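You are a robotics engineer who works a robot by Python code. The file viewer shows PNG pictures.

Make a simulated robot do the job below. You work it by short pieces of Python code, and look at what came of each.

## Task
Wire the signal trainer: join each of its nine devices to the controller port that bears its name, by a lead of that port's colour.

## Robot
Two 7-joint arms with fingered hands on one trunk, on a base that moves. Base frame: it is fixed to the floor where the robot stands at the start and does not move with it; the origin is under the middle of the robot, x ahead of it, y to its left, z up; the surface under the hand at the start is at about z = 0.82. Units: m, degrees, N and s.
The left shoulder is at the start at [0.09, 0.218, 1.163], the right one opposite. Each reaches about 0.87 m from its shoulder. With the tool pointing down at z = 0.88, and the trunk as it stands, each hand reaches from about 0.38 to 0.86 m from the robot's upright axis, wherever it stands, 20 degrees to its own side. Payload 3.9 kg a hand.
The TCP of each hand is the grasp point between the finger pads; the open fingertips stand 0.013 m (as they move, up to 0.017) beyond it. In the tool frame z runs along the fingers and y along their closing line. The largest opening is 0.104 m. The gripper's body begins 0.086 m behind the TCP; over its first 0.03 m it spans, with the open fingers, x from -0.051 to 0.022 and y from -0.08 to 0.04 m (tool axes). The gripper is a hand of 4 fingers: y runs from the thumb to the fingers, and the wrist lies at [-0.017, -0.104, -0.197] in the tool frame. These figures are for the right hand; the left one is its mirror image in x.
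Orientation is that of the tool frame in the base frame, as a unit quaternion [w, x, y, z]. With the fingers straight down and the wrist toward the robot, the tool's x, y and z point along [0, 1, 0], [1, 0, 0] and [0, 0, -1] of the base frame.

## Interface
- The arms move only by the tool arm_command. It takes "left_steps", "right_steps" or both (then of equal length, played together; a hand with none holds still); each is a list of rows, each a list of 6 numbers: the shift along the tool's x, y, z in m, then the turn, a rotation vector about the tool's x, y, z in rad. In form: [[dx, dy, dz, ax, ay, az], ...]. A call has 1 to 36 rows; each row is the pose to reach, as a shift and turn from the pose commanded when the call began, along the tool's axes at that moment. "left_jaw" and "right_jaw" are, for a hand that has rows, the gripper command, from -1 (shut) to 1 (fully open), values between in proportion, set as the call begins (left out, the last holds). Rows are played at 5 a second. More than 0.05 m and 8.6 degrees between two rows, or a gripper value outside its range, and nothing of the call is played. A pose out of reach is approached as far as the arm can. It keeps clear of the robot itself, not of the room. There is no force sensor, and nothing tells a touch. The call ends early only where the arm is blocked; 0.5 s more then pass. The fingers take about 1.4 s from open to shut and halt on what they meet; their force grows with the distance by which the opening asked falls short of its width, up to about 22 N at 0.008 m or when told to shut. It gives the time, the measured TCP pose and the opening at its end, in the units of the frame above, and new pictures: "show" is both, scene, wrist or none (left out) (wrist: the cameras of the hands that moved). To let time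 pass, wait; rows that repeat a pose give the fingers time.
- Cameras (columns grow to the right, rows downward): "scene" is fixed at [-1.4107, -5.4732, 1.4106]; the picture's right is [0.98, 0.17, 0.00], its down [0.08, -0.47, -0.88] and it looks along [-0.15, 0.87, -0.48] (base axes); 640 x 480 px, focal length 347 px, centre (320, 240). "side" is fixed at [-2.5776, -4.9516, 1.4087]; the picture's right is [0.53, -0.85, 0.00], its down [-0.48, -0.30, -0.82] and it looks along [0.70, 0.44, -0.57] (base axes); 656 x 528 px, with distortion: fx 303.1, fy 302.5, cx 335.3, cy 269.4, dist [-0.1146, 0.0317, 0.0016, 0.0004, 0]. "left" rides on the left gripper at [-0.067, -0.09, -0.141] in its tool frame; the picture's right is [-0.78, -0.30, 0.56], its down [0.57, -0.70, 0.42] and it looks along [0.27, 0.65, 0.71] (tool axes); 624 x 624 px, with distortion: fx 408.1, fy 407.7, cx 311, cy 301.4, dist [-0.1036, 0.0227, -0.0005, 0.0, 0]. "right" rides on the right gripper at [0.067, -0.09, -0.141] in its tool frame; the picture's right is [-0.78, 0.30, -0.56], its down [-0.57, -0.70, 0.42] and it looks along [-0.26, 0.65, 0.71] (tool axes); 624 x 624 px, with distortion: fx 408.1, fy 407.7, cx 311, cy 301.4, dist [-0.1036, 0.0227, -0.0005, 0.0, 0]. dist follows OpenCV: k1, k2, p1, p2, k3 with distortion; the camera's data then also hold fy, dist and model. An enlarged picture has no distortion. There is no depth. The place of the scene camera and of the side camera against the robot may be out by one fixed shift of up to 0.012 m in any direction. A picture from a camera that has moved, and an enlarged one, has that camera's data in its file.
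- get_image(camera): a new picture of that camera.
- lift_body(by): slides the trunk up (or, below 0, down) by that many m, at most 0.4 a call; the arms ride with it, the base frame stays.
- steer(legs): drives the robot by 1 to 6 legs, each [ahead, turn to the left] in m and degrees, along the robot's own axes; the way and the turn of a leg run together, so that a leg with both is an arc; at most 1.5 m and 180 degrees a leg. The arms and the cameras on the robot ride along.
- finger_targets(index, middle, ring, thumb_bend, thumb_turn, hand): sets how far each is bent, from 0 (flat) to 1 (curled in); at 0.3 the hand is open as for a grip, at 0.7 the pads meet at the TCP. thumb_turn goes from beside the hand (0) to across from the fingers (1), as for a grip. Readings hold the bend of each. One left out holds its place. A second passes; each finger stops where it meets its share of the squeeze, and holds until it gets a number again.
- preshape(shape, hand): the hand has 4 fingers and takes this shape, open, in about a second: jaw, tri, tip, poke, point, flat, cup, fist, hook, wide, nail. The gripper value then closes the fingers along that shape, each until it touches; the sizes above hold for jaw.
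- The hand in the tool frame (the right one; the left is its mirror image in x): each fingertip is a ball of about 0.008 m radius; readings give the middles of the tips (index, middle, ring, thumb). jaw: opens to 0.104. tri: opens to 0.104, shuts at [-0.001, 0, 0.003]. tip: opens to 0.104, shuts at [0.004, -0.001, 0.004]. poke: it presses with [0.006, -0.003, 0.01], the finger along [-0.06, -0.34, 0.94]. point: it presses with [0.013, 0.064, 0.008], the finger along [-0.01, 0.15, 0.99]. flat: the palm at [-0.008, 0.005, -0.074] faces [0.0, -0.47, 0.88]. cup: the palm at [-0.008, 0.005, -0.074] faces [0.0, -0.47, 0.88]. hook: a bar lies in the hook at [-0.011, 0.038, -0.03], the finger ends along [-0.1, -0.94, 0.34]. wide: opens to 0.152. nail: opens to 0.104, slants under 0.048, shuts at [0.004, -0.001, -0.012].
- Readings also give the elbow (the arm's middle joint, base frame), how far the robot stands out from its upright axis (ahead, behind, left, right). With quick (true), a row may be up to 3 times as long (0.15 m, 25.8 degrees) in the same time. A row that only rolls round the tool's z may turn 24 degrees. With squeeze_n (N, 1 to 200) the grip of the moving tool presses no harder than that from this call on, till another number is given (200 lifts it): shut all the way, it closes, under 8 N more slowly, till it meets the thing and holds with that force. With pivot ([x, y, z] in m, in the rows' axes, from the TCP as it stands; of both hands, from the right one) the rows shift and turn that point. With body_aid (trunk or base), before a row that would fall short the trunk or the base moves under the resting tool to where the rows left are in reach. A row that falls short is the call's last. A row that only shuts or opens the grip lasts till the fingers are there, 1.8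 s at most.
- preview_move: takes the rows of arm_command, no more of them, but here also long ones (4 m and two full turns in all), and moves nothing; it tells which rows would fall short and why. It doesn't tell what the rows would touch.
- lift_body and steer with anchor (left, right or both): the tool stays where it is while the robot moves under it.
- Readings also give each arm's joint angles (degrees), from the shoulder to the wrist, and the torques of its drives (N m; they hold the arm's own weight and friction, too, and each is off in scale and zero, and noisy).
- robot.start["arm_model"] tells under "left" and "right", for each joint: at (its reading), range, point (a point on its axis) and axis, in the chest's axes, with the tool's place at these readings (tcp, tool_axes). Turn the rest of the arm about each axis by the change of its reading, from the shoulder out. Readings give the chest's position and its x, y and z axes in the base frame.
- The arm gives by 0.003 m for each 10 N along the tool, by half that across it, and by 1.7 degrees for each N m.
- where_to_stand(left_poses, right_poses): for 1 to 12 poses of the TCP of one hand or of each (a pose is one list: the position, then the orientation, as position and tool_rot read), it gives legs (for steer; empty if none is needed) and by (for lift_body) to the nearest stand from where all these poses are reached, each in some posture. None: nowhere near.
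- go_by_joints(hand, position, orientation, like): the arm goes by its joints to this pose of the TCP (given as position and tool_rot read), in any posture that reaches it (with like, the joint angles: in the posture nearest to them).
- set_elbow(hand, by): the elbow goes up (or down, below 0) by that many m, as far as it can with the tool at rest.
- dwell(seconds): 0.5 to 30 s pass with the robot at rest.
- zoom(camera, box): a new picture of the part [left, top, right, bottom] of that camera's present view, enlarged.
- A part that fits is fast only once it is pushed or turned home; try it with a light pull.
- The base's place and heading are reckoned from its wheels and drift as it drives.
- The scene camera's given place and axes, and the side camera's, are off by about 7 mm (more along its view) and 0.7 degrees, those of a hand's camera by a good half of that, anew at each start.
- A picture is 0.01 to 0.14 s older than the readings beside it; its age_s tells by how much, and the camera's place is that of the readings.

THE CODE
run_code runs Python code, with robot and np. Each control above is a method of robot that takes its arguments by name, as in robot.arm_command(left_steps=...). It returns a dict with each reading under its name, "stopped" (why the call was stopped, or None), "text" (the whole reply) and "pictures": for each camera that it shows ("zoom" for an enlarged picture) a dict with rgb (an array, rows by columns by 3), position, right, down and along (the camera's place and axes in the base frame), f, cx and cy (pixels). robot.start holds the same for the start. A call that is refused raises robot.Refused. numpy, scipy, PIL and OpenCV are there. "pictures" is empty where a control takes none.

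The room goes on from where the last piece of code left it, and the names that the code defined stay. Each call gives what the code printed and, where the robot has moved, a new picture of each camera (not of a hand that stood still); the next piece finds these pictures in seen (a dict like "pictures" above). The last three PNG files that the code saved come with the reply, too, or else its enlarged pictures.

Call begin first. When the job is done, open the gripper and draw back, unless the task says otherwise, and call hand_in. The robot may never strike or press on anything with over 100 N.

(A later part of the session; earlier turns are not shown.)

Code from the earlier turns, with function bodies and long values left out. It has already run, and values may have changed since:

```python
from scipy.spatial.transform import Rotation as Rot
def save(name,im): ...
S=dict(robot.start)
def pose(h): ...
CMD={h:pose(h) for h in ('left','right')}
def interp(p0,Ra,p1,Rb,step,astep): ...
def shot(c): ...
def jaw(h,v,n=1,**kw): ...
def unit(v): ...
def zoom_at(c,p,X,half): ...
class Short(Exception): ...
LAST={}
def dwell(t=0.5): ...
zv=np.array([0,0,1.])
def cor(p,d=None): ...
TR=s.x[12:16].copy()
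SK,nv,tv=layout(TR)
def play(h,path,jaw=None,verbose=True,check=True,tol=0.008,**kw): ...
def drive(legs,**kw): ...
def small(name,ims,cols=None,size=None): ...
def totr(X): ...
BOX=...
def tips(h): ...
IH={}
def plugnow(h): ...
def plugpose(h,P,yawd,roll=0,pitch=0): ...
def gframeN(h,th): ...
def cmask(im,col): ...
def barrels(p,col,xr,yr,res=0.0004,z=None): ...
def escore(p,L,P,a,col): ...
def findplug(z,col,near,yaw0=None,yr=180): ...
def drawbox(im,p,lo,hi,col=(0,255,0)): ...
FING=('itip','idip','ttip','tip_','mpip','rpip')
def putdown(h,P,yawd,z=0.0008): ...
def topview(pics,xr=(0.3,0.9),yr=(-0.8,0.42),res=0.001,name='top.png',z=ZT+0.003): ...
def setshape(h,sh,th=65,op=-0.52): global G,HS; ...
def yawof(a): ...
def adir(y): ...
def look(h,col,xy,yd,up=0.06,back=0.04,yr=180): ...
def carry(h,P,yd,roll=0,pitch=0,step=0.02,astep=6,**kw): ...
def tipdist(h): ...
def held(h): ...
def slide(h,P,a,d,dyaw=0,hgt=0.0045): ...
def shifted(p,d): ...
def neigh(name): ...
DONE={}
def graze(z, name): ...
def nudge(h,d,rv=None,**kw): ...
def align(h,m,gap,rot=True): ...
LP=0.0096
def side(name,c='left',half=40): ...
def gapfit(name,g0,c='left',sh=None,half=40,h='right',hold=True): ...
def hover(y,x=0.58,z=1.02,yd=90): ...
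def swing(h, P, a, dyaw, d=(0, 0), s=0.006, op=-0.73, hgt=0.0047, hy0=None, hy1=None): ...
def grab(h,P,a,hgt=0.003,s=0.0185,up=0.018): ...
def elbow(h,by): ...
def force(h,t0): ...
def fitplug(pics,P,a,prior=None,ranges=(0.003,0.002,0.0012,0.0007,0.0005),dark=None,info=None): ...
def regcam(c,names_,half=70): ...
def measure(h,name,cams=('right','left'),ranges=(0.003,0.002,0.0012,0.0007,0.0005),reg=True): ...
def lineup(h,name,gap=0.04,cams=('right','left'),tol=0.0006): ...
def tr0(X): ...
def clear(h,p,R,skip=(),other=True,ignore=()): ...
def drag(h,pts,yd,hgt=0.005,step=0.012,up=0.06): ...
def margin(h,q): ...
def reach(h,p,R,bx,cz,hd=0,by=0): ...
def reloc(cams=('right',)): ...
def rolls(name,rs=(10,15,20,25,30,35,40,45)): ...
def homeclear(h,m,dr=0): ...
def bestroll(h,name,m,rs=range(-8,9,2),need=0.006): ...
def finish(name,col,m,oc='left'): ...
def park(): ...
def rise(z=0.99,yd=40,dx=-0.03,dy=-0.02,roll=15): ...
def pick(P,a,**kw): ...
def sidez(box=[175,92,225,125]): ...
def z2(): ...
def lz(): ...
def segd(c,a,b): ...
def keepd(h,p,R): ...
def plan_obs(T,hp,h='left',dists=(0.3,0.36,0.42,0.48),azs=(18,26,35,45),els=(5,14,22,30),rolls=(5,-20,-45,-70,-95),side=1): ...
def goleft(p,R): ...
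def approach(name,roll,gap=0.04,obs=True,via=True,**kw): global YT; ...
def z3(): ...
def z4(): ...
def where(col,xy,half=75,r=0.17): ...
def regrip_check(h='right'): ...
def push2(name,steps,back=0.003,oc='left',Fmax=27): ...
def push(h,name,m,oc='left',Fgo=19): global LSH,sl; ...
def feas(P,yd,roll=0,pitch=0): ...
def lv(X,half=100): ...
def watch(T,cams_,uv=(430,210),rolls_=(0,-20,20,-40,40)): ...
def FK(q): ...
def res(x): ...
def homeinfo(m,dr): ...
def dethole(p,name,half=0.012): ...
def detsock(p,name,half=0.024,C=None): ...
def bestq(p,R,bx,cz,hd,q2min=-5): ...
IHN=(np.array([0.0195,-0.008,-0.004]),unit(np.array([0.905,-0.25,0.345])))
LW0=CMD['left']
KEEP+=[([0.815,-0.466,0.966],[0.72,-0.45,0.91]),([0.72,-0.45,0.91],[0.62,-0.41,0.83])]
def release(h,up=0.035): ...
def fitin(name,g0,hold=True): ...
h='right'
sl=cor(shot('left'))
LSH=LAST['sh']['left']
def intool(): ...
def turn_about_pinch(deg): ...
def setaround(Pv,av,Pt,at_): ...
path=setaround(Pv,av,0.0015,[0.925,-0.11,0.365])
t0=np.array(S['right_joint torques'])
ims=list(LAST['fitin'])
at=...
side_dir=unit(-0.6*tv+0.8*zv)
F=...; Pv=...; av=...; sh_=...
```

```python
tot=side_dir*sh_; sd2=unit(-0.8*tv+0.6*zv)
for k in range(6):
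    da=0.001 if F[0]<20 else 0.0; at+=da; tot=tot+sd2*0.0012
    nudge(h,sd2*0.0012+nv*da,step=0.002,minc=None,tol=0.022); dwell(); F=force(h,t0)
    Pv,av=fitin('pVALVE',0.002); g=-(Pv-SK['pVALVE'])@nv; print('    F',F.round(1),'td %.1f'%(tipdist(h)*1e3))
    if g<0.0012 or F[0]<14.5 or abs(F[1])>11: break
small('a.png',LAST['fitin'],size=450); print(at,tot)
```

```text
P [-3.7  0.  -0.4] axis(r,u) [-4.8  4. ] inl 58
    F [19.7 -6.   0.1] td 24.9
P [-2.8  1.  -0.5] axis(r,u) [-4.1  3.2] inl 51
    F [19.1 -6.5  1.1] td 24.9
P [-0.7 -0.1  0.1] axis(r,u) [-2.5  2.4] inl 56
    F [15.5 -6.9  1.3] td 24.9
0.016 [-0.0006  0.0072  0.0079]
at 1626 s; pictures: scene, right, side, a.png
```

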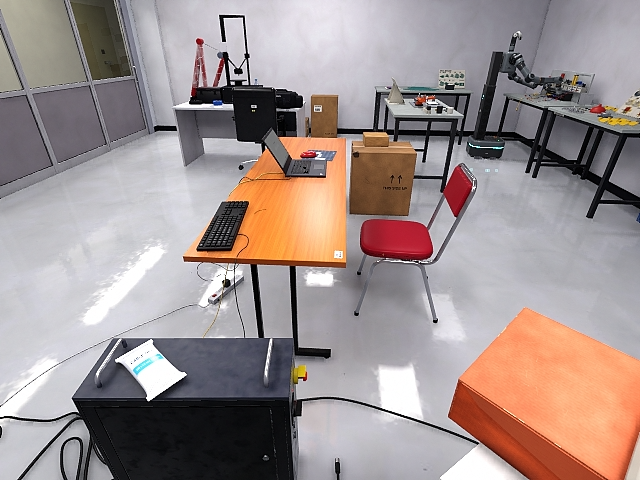

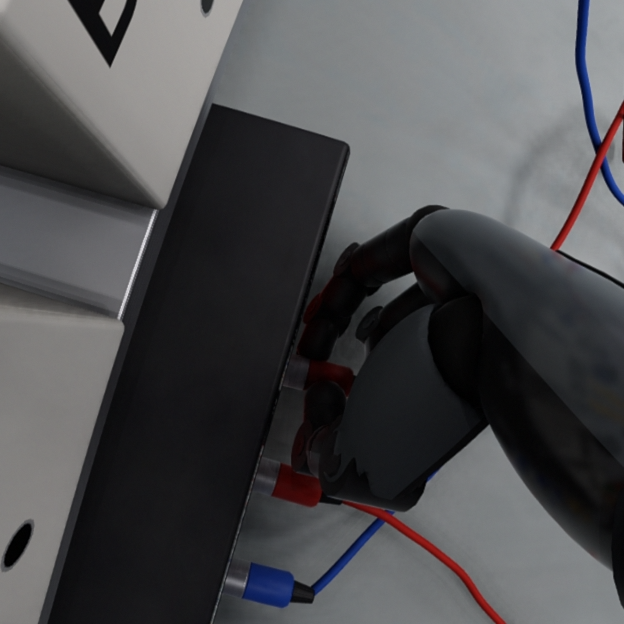

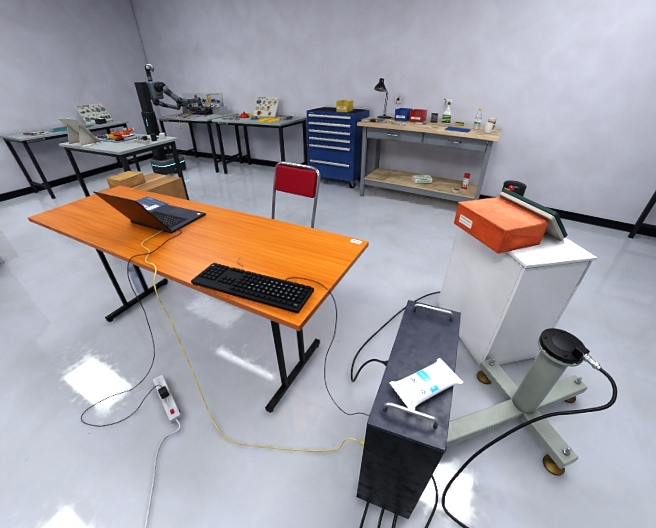

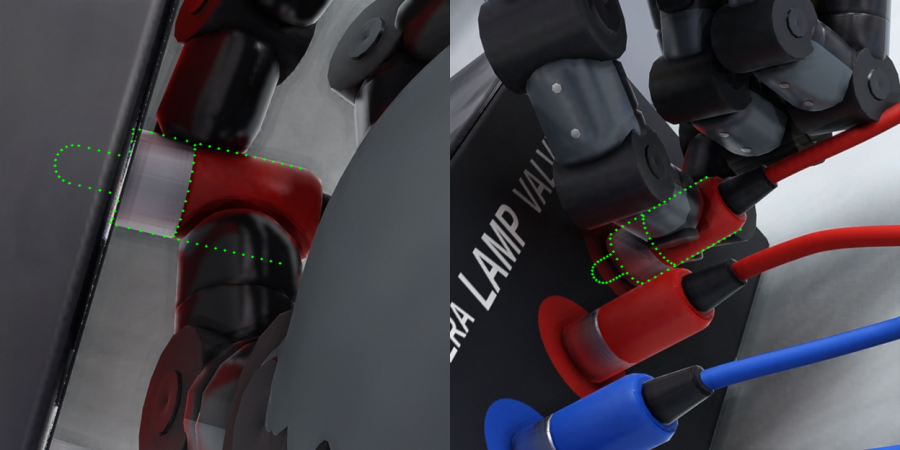

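```python
nudge(h,nv*0.002,step=0.002,minc=None,tol=0.022); dwell(); print(force(h,t0).round(1)); Pv,av=fitin('pVALVE',0.001)
nudge(h,-nv*0.004-tot*0.5,step=0.002,minc=None,tol=0.022); dwell(); print(force(h,t0).round(1))
nudge(h,-nv*0.003-tot*0.3,step=0.002,minc=None,tol=0.022); dwell(); F=force(h,t0); print(F.round(1))
for k in range(4):
    if F[0]<-3: break
    nudge(h,-nv*0.002,step=0.002,minc=None,tol=0.022); dwell(); F=force(h,t0); print(F.round(1))
Pv,av=fitin('pVALVE',0.001); g=-(Pv-SK['pVALVE'])@nv; ims=list(LAST['fitin'])
nudge(h,nv*0.002,step=0.002,minc=None,tol=0.022); dwell()
if g<0.0016 and F[0]<-2:
    release('right'); DONE['pVALVE']='r'; dwell(); rise(0.93,yd=25,dx=-0.02,dy=0.0,roll=15); dwell()
    s_=cor(shot('right')); ims+=[zoom_at('right',s_,SK['pLAMP']-nv*0.015,110)['rgb'],side('pVALVE','left')['rgb']]
small('a.png',ims,cols=2,size=500)
```

```text
[17.3 -6.9  0.2]
P [-0.8 -0.   0.1] axis(r,u) [-2.1  2.7] inl 53
[12.  -3.4 -2.2]
[ 5.7 -0.5 -2.9]
[-1.3 -1.5 -0.1]
[-4.  -2.2  0.4]
P [-0.6 -0.5  0.5] axis(r,u) [-1.7  4.8] inl 54
release [0.0136, 0.0192]
at 1638 s; pictures: scene, right, side, a.png
```

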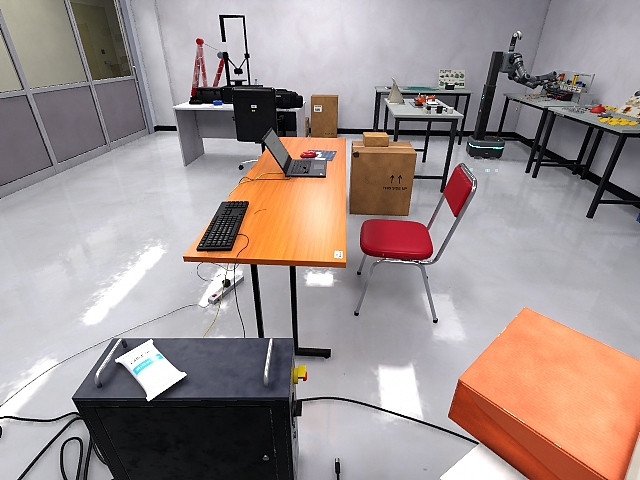

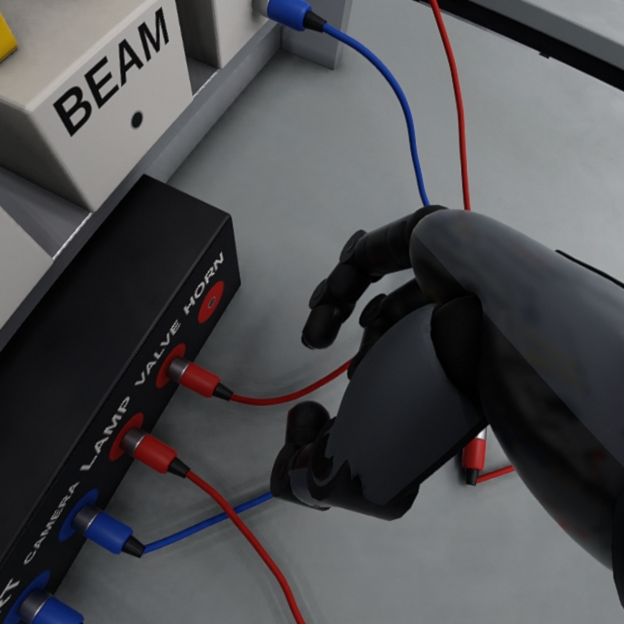

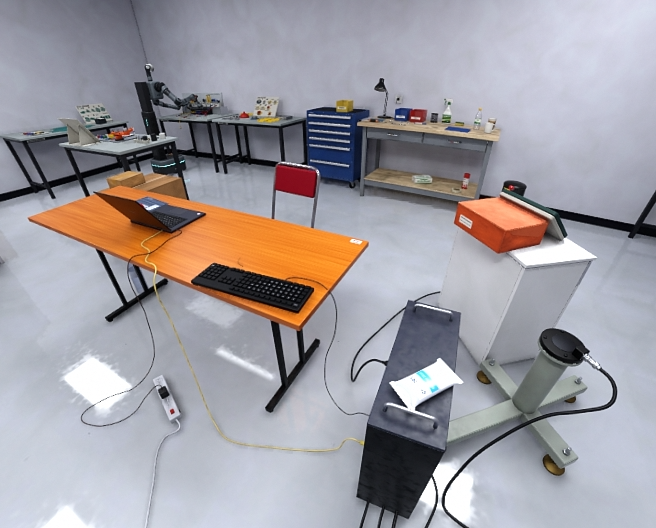

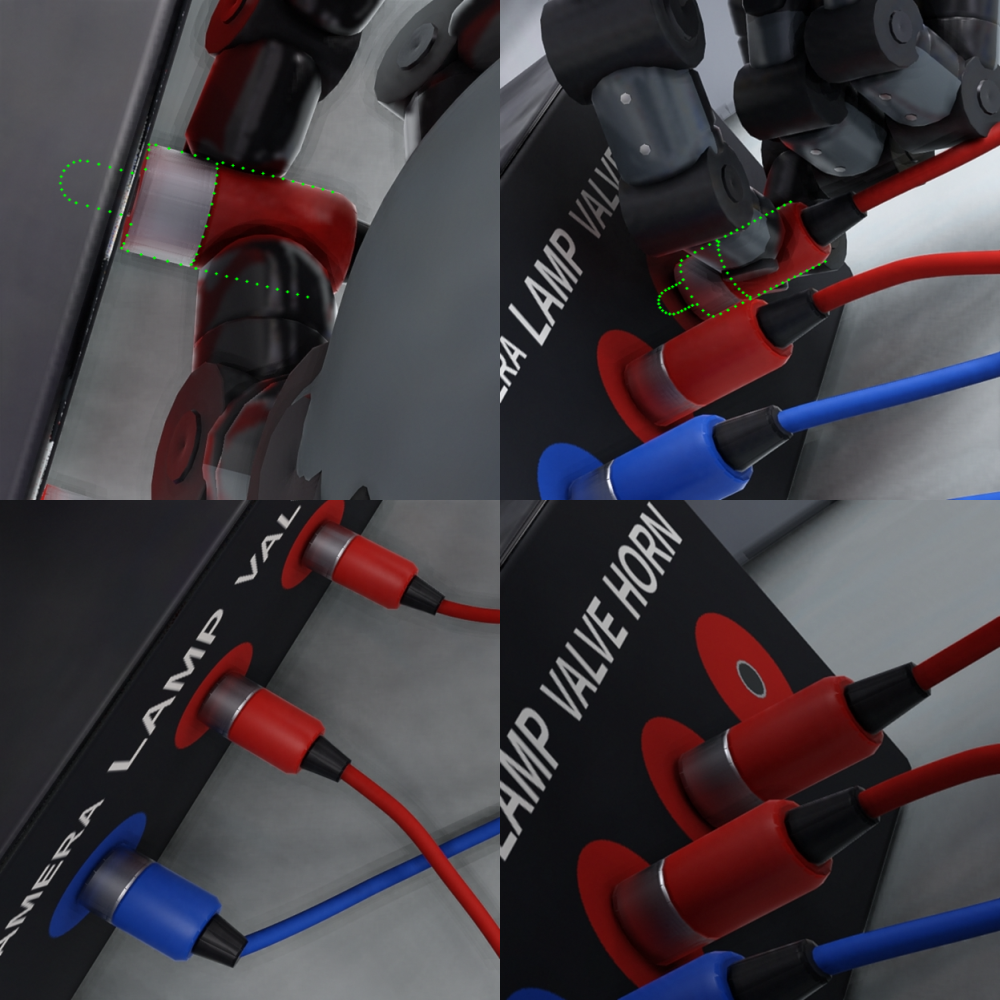

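```python
def push(h,name,m,oc='left'):
    global sl,LSH
    sl=cor(shot(oc)); LSH=LAST['sh'][oc]; e=m[2]; ims=[]; log=[]
    c=clear(h,CMD[h][0]+nv*(-e[0]+LP+0.002),CMD[h][1],skip=FING+('tmcp','ipip'))
    if c[0]<-0.002: raise Short(f'clearance at home {c}')
    nudge(h,nv*(-e[0]-0.005)-0.5*(tv*e[1]+zv*e[2]),step=0.008,minc=None); nudge(h,nv*0.003,step=0.002,minc=None); dwell()
    t0=np.array(S[h+'_joint torques']); p0=pose(h)[0].copy(); at=-0.002; lat=0.0; ims.append(side(name,oc)['rgb'])
    t=tips(h); sd=t[3]-t[0]; sd=unit(sd-nv*(sd@nv))
    def go(to,la=None,st=0.002):
        nonlocal at,lat
        la=lat if la is None else la
        nudge(h,nv*(to-at)+sd*(la-lat),step=st,minc=None,tol=0.02); at=to; lat=la; dwell(); F=force(h,t0)
        mv=(pose(h)[0]-p0)@nv-0.002; log.append('%.1f/%.1f:%.1f F%s'%(at*1e3,lat*1e3,mv*1e3,F.round().astype(int))); LAST.update(at=at,lat=lat,t0=t0,sd=sd); return F,mv
    F,mv=go(0.0035)
    if F[0]>7:
        ims.append(side(name,oc)['rgb']); go(-0.008); small('a.png',ims,size=450); print(log); raise Short('pin met the face')
    top=0; click=False
    for to,la in ((0.008,0.0003),(0.012,0.001),(0.0145,0.0018),(0.016,0.0028),(0.0175,0.004),(0.0185,0.0055),(0.0195,0.007),(0.0205,0.0085),(0.0215,0.010)):
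        F0,mv0=F,mv; F,mv=go(to,la); click=click or (to>0.013 and F[0]<F0[0]-0.5 and mv>mv0+0.002); top=max(top,F[0])
        if click or F[0]>24 or (F[0]>15 and mv>0.0108): break
    while F[0]<16 and at<0.022: F,mv=go(at+0.002)
    ims.append(side(name,oc)['rgb'])
    F,mv=go(max(at-0.007,LP+0.001),min(lat,0.0005)+0.2*lat,0.003)
    while F[0]>-2.8 and at>LP-0.0045: F,mv=go(at-0.002)
    ims.append(side(name,oc)['rgb']); LAST['pull']=(F[0],mv); LAST['click']=click; go(at+0.0025)
    print(' | '.join(log),'click',click); small('a.png',ims,size=420); LAST['pushims']=ims
    return LAST['pull']
def finish(name,col,m,oc='left',roll=True):
    if roll: m=bestroll('right',name,m)
    F,mv=push('right',name,m,oc)
    if F>-2 or mv<(0.0075 if LAST['click'] else 0.009): raise Short('not latched?')
    release('right'); DONE[name]=col; dwell(); ims=LAST['pushims'][:2]+[side(name,oc)['rgb']]; small('a.png',ims,size=400)
KEEP+=[([0.825,-0.565,0.966],[0.68,-0.55,0.86])]
goleft(*LW0); hover(-0.33,0.62,1.0,65); elbow('right',-0.06)
drive([[-0.08,0]]); setshape('right','nail',63)
sh=[shot('right'),hover(-0.45,0.5,0.97,80)]; P,a=look('right','r',[0.432,-0.263],90); print(S['right_joint angles']); sh.append(shot('right'))
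topview(sh,xr=(0.35,0.85),yr=(-0.75,0.05),res=0.0007); save('a.png',LAST['look'])
```

```text
elbow [0.1485, -0.4386, 1.0878] [-12.7, 47.8, -5.6, 129.7, 22.6, -66.8, 79.2] [-2.1086 -0.0805 -1.6045]
base [0.0417, 0.0007, -1.1] None [0.0393, 0.0016, 1.2837]
found [ 0.429  -0.2454  0.8276] yaw 89.9 pitch -0.6 inl 73 76
[-33.4, 45.9, -5.9, 128.5, 35.5, -41.8, 43.9]
at 1652 s; pictures: scene, right, left, side, top.png, a.png
```

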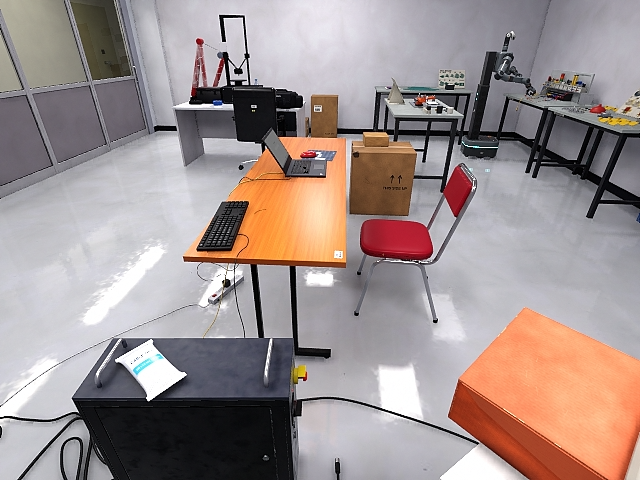

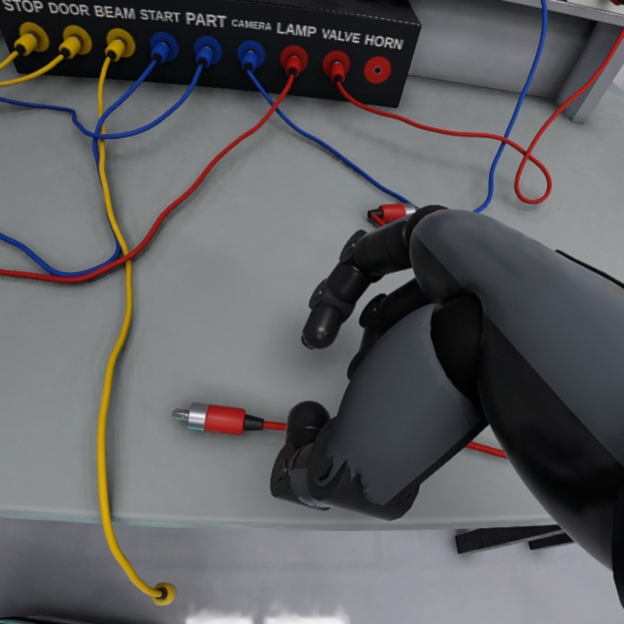

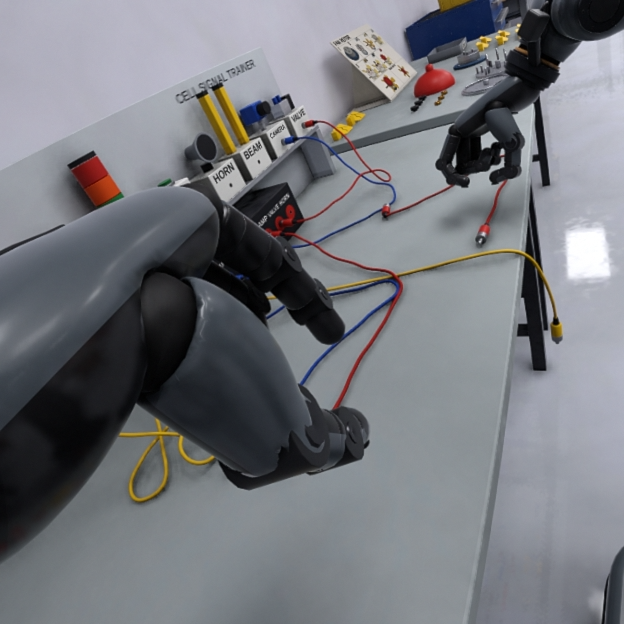

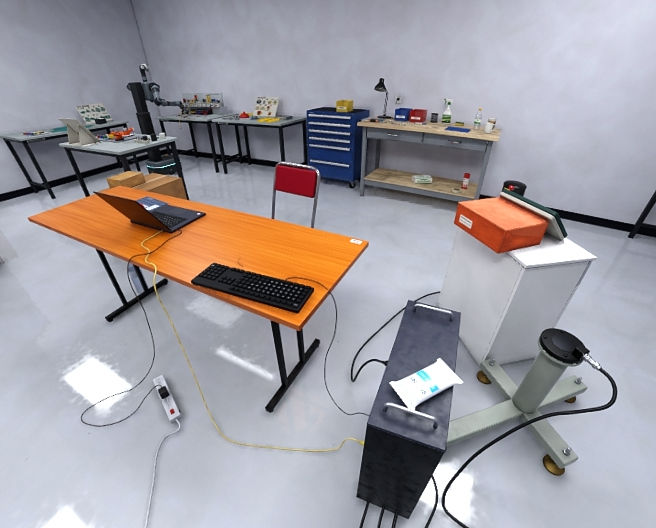

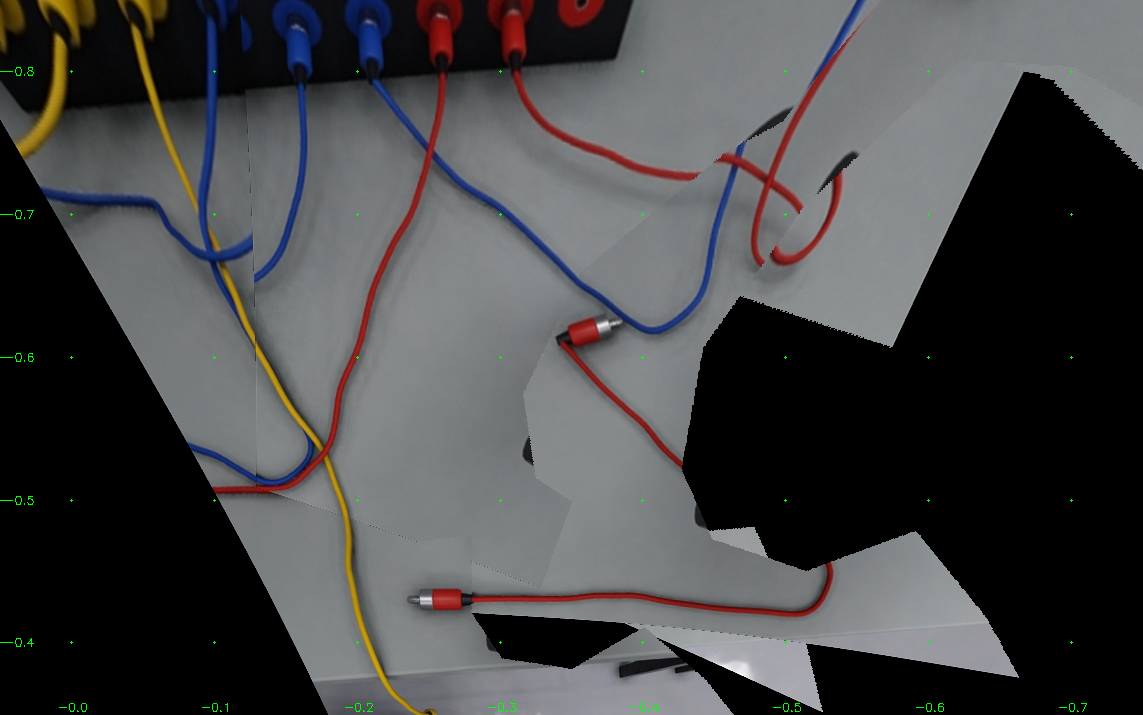

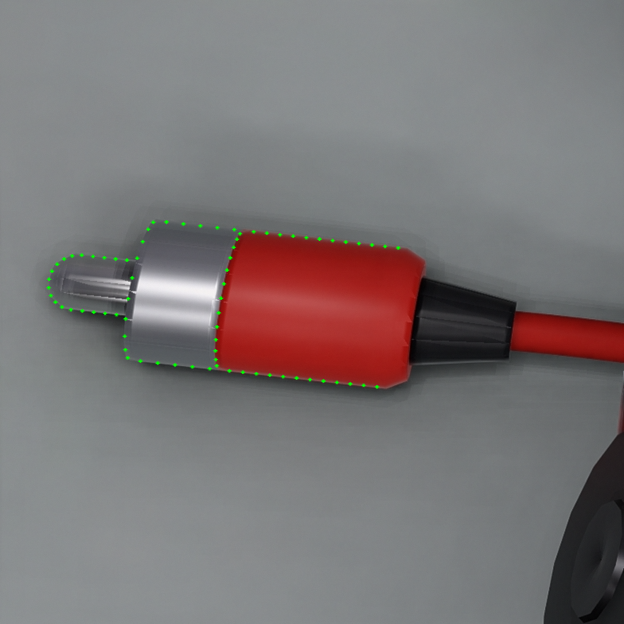

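```python
pick(P,a); IH['right']=IHN
ims=[]
for P_,yd,pi in (((0.46,-0.29,0.97),88,0),((0.53,-0.32,1.12),85,-20),((0.58,-0.32,1.27),85,-42),((0.585,-0.31,1.35),85,-55),((0.57,-0.30,1.385),85,-60)):
    carry('right',P_,yd,pitch=pi,step=0.012 if P_[2]<1.3 else 0.006,astep=4,verbose=False); held('right'); dwell(); print(S['right_joint angles'],S['right_elbow']); ims.append(lv([0.55,-0.35,0.86],80))
small('a.png',ims[1:],size=400)
```

```text
grab err [ 0.  -0.7 -0. ] w 0.0085 0.0085 tipdist 24.8
[-27.6, 48.6, 0.3, 137.8, 33.0, -59.0, 51.1] [0.0007, -0.43, 1.1084]
[-10.8, 54.4, 19.6, 129.6, 70.3, -69.3, 53.9] [0.081, -0.4635, 1.1227]
[9.5, 56.8, 24.3, 116.5, 90.3, -74.9, 63.4] [0.1653, -0.47, 1.1404]
[17.0, 56.3, 26.2, 114.1, 96.5, -74.4, 73.0] [0.1933, -0.465, 1.1546]
[17.7, 55.9, 28.9, 117.0, 98.4, -73.6, 79.2] [0.1979, -0.4653, 1.1504]
at 1675 s; pictures: scene, right, side, a.png
```

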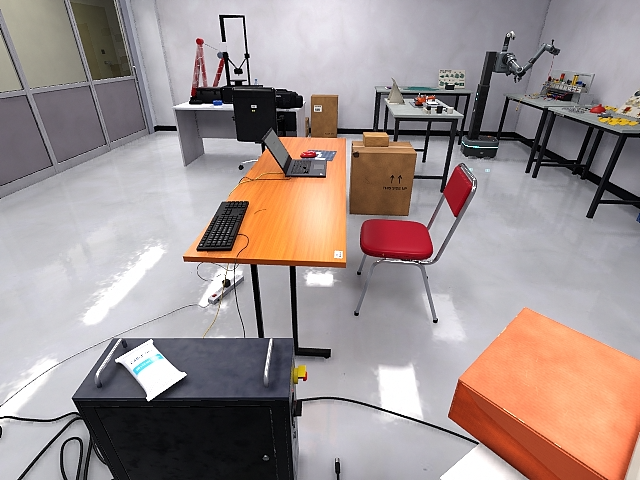

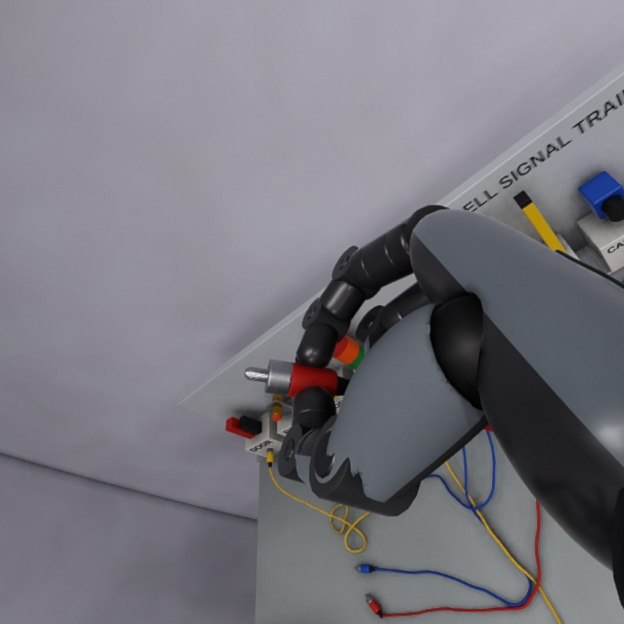

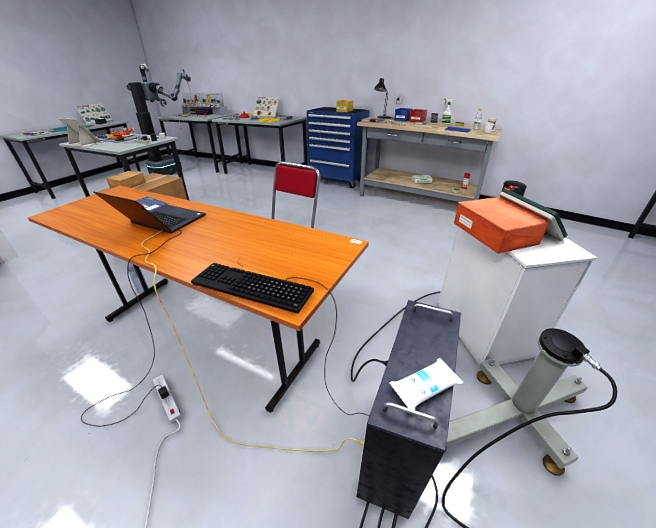

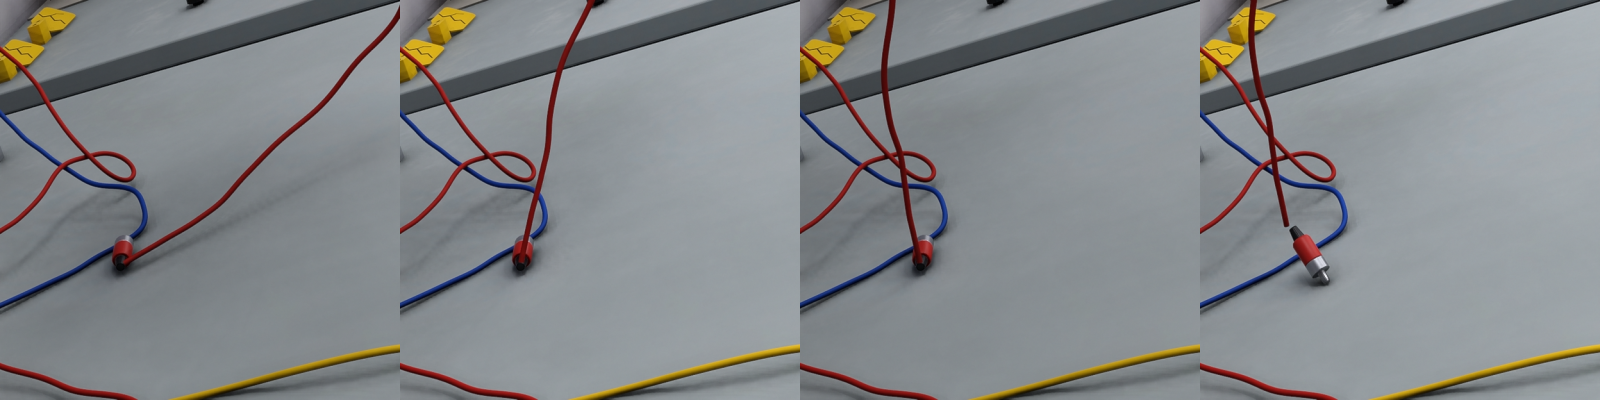

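```python
ims=[]
for P_,yd,pi in (((0.52,-0.25,1.378),90,-60),((0.465,-0.20,1.378),98,-60),((0.465,-0.26,1.378),95,-60),((0.465,-0.33,1.362),90,-58)):
    carry('right',P_,yd,pitch=pi,step=0.006,astep=3,verbose=False); held('right'); dwell(); print(S['right_joint angles']); ims.append(lv([0.5,-0.3,0.84],80))
small('a.png',ims,size=400)
```

```text
[12.5, 52.7, 32.3, 128.5, 101.0, -74.2, 83.1]
[10.6, 50.1, 34.5, 137.1, 107.1, -75.8, 85.2]
[8.3, 49.2, 42.2, 131.4, 110.7, -81.6, 80.3]
[4.9, 49.0, 49.0, 125.0, 110.5, -87.2, 74.0]
at 1692 s; pictures: scene, right, side, a.png
```

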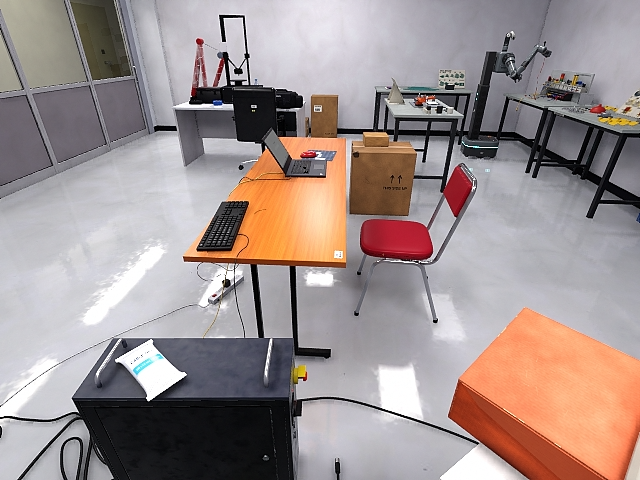

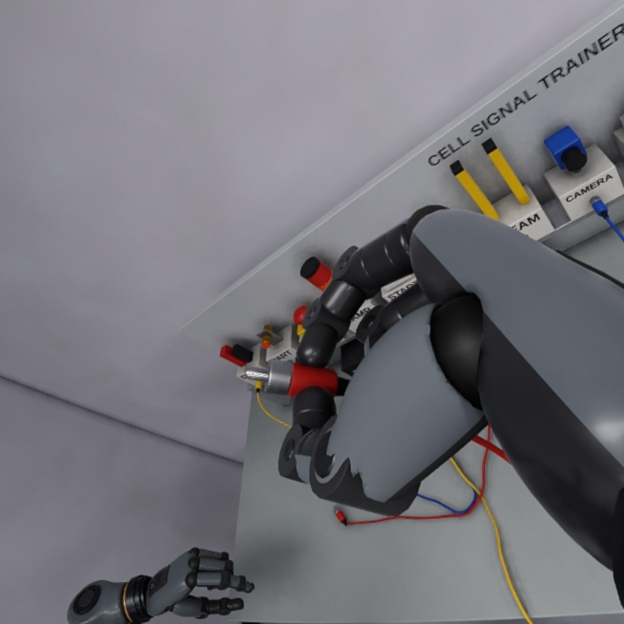

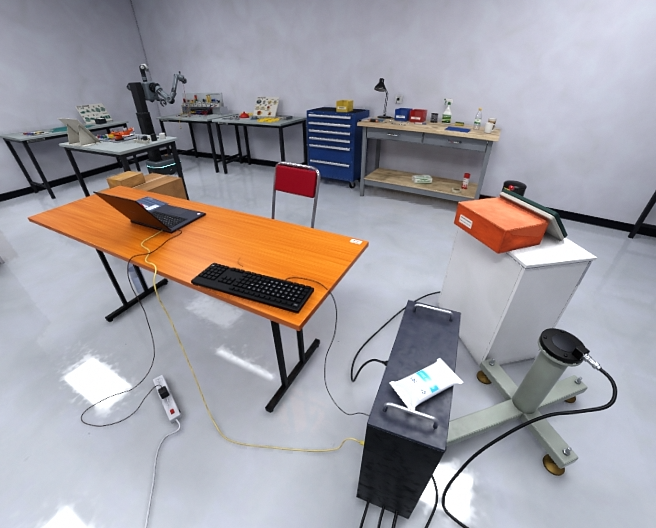

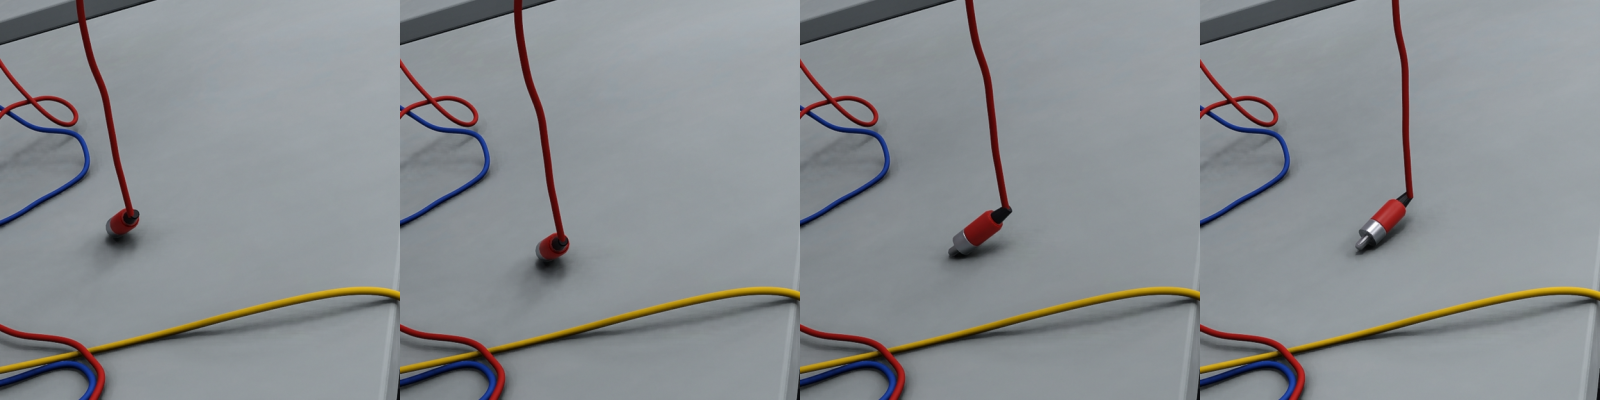

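```python
ims=[]
for P_,yd,pi in (((0.455,-0.42,1.29),85,-50),((0.465,-0.52,1.19),75,-35),((0.54,-0.54,1.09),62,-16),((0.62,-0.44,1.02),60,-3)):
    carry('right',P_,yd,pitch=pi,step=0.009,astep=3,verbose=False); held('right'); dwell(); ims.append(lv([0.52,-0.36,0.84],90))
small('b.png',ims,size=400)
drive([[0.08,0]],anchor='right'); held('right'); reloc(('right','left')); YT=np.degrees(TR[3]); print(TR,S['right_joint angles']); rolls('pHORN')
```

```text
base [0.1158, -0.0011, -1.0] None [0.1181, 0.0006, 1.282]
locate n 4 rms 0.502 change mm [-1.74 -1.37  0.2   4.29]
[ 0.7884 -0.1725  0.8614  0.0849] [-12.5, 43.4, 12.9, 122.0, 32.0, -72.3, 61.4]
10 (0.0042, 'cam', 'horn'); 15 (0.0078, 'cam', 'horn'); 20 (0.0124, 'tmcp', 'ctrl'); 25 (0.0132, 'cam', 'beam'); 30 (0.0132, 'cam', 'beam'); 35 (0.0132, 'cam', 'beam'); 40 (0.0132, 'cam', 'beam'); 45 (0.0112, 'cam', 'dev');
at 1713 s; pictures: scene, right, left, side, b.png, a.png
```

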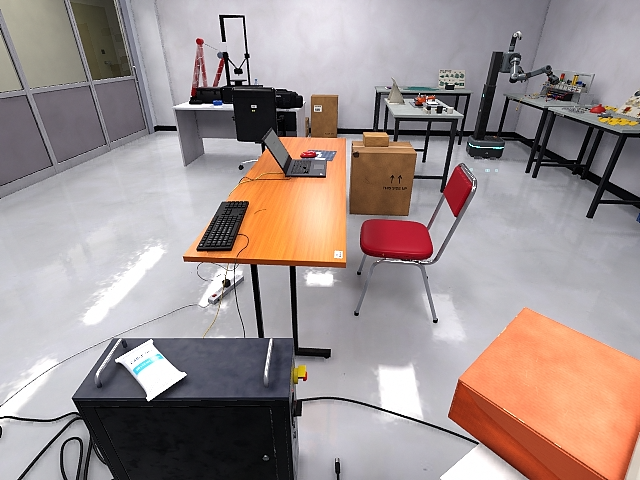

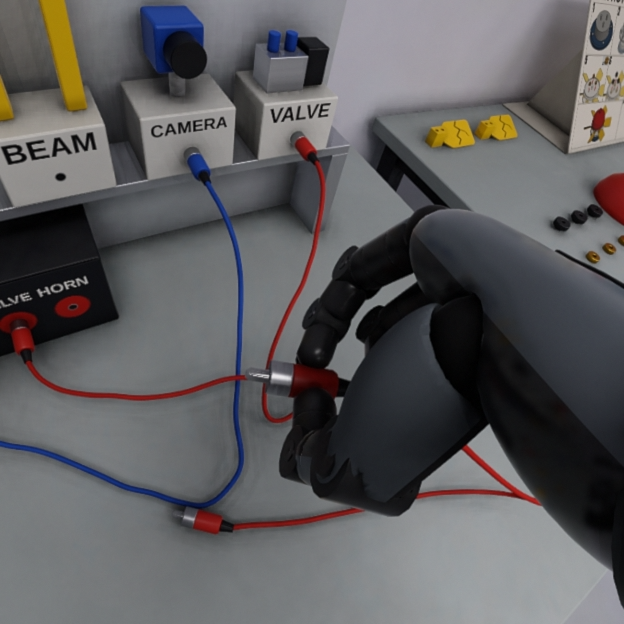

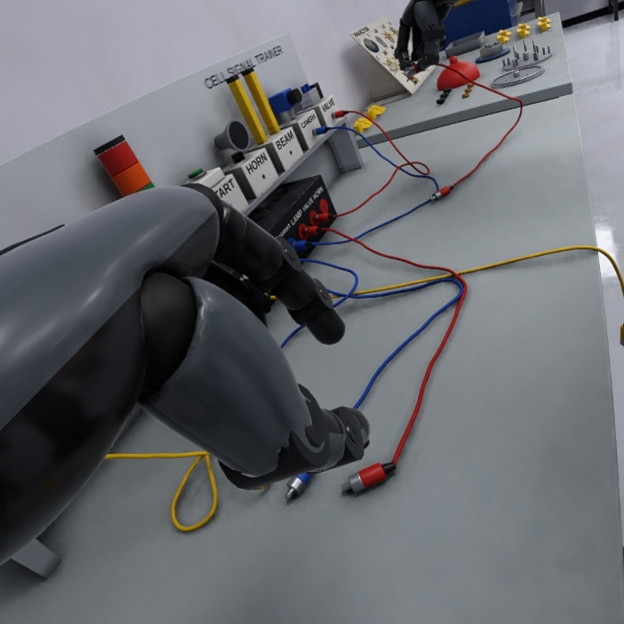

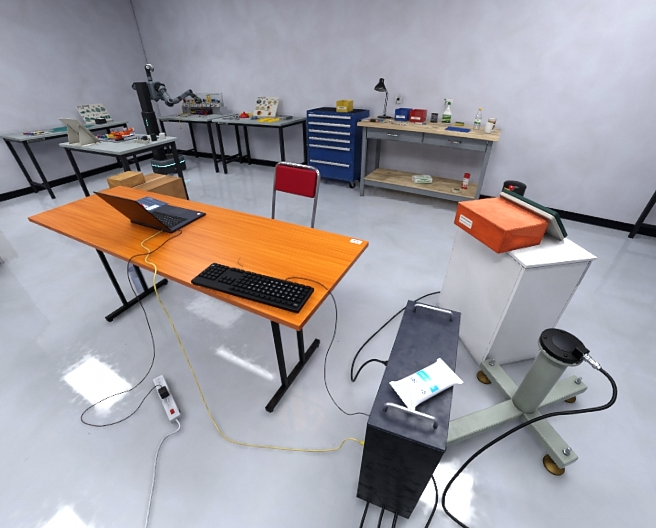

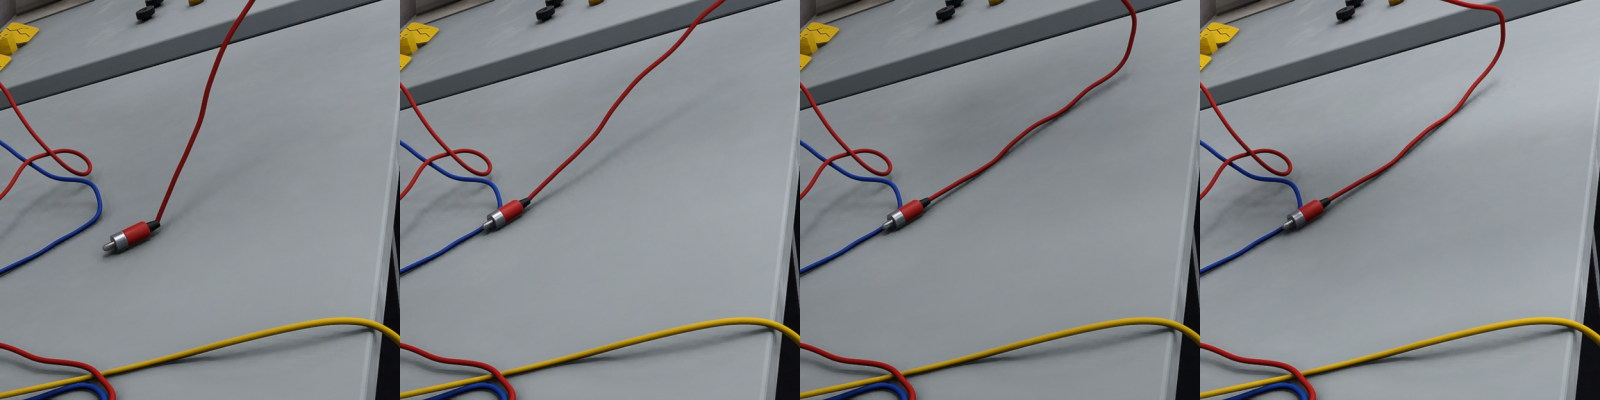

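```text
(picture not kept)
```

```python
carry('right',(0.70,-0.36,0.95),25,roll=20,step=0.014,astep=5,verbose=False); held('right')
m=approach('pHORN',30,els=(14,22,30),azs=(26,35,45)); print(S['right_joint angles'])
print([(d,homeclear('right',m,d)) for d in (-8,-4,0,4,8)],homeinfo(m,0)[0])
```

```text
right at [ 0.7364 -0.3505  0.8495] err mm [ 0.9  0.4 -1. ] deg [ 0.  -0.2  0.1] w 0.0061 q [23.0, 21.4, -7.5, 76.1, 14.8, -89.2, 115.7] elbow z 1.0466
obs [ 1.69  0.42 26.   14.    5.  ] [ 0.7336 -0.1083  0.9293] [ 30.  20. -48.  67. -40.  20.  67.]
tip(depth,right,up) [-39.63  -3.08   1.4 ] axis(r,u) [-2.6  5.7] inl 108 td 24.9 tool [20.7 -9.9 -4.7] [ 0.9   -0.334  0.282]  r:[-1.8  1.2 -0.3]1 l:[0.8 0.2 0.8]1
tip(depth,right,up) [-40.46   0.8    0.9 ] axis(r,u) [0.1 0.2] inl 106 td 24.9 tool [19.7 -8.9 -4. ] [ 0.9   -0.335  0.28 ]  r:[-0.9  1.9  0.1]1 l:[0.8 0.2 0.9]1
tip(depth,right,up) [-40.5   -0.11  -0.32] axis(r,u) [0.2 0.2] inl 107 td 24.9 tool [21.8 -9.4 -4. ] [ 0.899 -0.337  0.281]  r:[-2.8  1.2 -0.2]1 l:[0.8 0.2 0.9]1
[27.1, 21.5, -8.4, 71.3, 15.5, -94.2, 117.8]
[(-8, (-0.0023, 'cam', 'beam')), (-4, (-0.0029, 'cam', 'beam')), (0, (-0.0029, 'cam', 'beam')), (4, (-0.0029, 'cam', 'beam')), (8, (-0.0029, 'cam', 'beam'))] {'cam': [0.035, 0.187, 0.172], 'tip_': [-0.011, 0.151, 0.026], 'idip': [-0.024, 0.21, -0.009], 'rpip': [-0.066, 0.195, 0.011]}
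at 1724 s; pictures: scene, right, left, side, a.png
```

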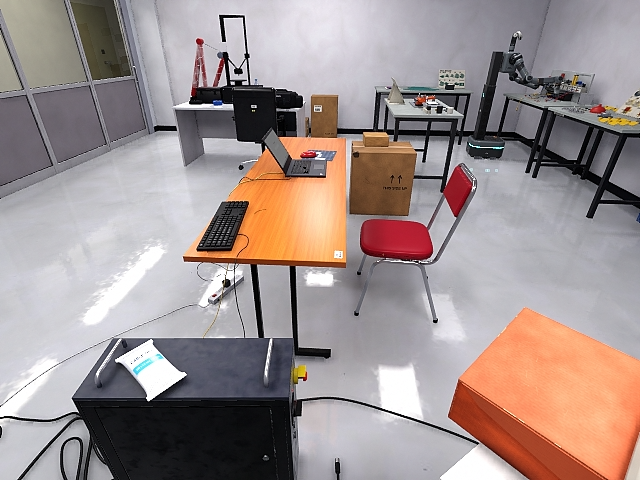

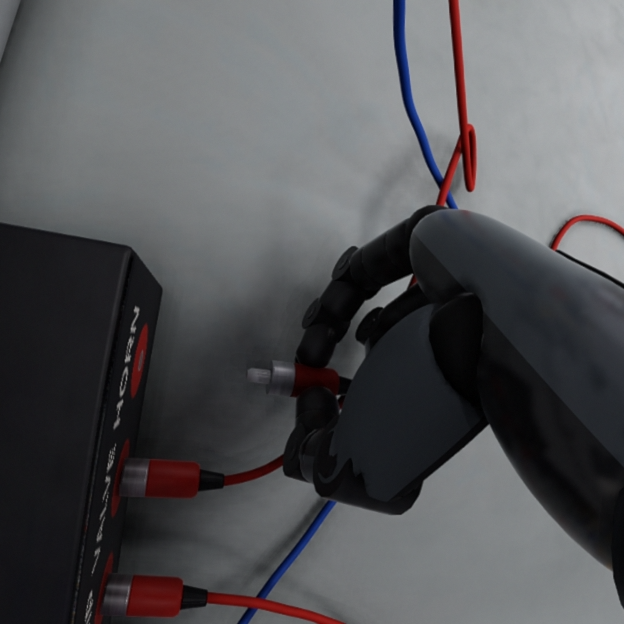

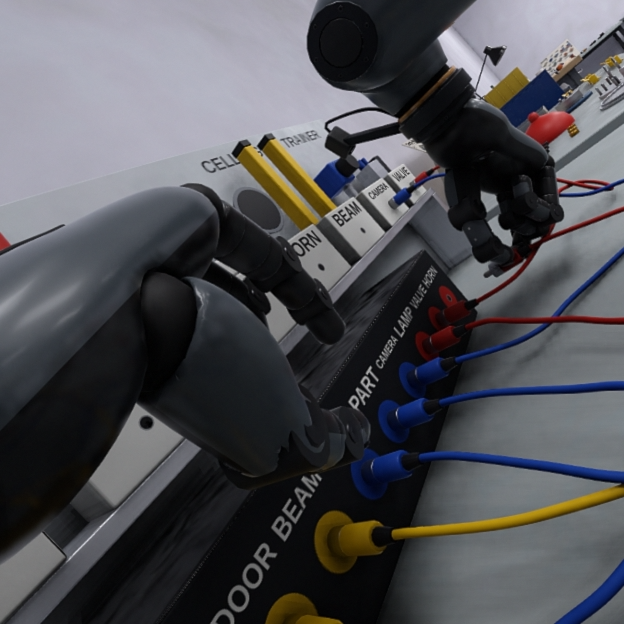

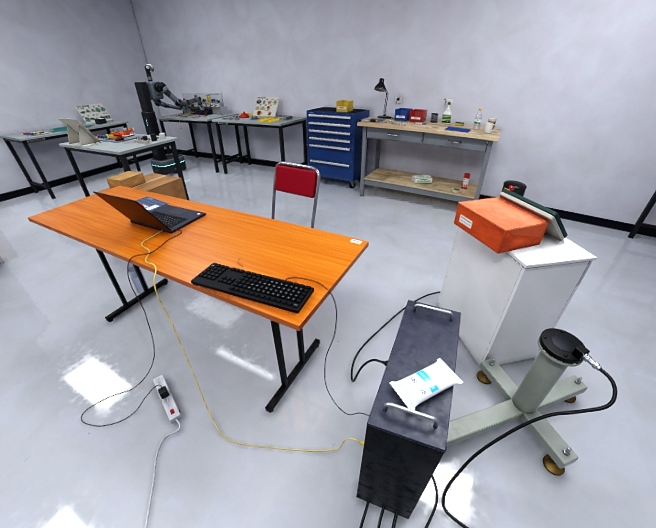

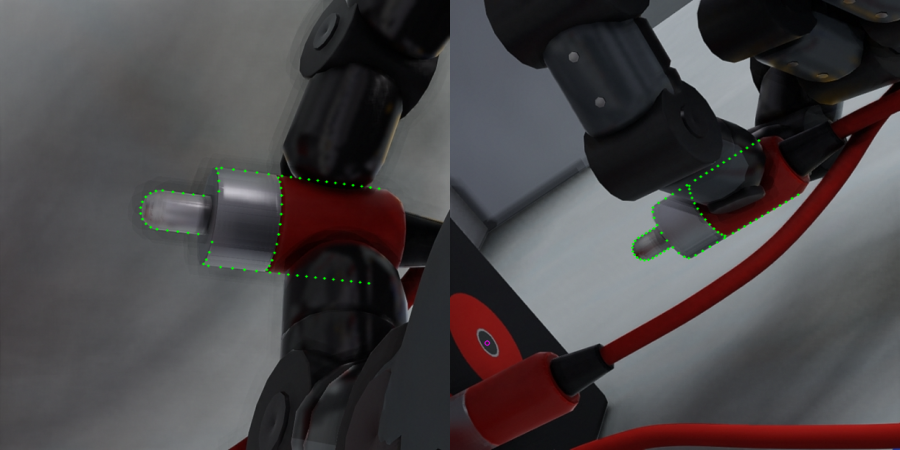

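```python
BOX.pop('beam',None); BOX['beamL']=([0.051,0.167,0.143],[0.075,0.181,0.263]); BOX['beamR']=([0.051,0.219,0.143],[0.075,0.233,0.263])
nudge('right',np.zeros(3),nv*np.radians(5)+tv*np.radians(0.6),astep=3,minc=0.002); dwell()
for k in range(5):
    m=measure('right','pHORN')
    if LAST['regok'] and np.hypot(*m[2][1:])<0.0006: break
    align('right',(m[0],m[1],m[2]*[1,0.7,0.7],m[3],m[4]),0.04,rot=False)
else: raise Short('not lined up')
c=homeclear('right',m); print(c,homeinfo(m,0)[0])
if c[0]>0.005: finish('pHORN','r',m,roll=False)
```

```text
tip(depth,right,up) [-40.44  -0.46  -0.65] axis(r,u) [0.3 0.8] inl 108 td 24.9 tool [19.9 -7.  -3.1] [ 0.9   -0.334  0.28 ]  r:[-2.   2.1  0.1]1 l:[0.8 0.2 1. ]1
tip(depth,right,up) [-39.42  -0.46   0.1 ] axis(r,u) [0.3 0.7] inl 109 td 24.9 tool [20.9 -7.7 -4.5] [ 0.901 -0.334  0.278]  r:[-2.7  2.3  0.1]1 l:[0.8 0.2 0.9]1
(0.0067, 'cam', 'beamR') {'cam': [0.032, 0.202, 0.171], 'tip_': [-0.012, 0.154, 0.029], 'idip': [-0.024, 0.21, -0.011], 'rpip': [-0.067, 0.196, 0.009]}
3.5/0.0:4.3 F[3 0 0] | 8.0/0.3:7.5 F[6 0 0] | 12.0/1.0:8.5 F[12  0 -1] | 14.5/1.8:10.6 F[15 -1 -2] | 16.0/2.8:13.1 F[12 -1 -2] | 18.0/2.8:13.3 F[14  0 -2] | 20.0/2.8:12.4 F[18  0 -3] | 13.0/1.1:12.6 F[ 5 -1 -1] | 11.0/1.1:12.3 F[ 2 -1  0] | 9.0/1.1:11.0 F[-3  0  0] | 11.5/1.1:11.0 F[ 3  2 -1] click True
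release [0.01, 0.0157]
at 1747 s; pictures: scene, right, side, a.png
```

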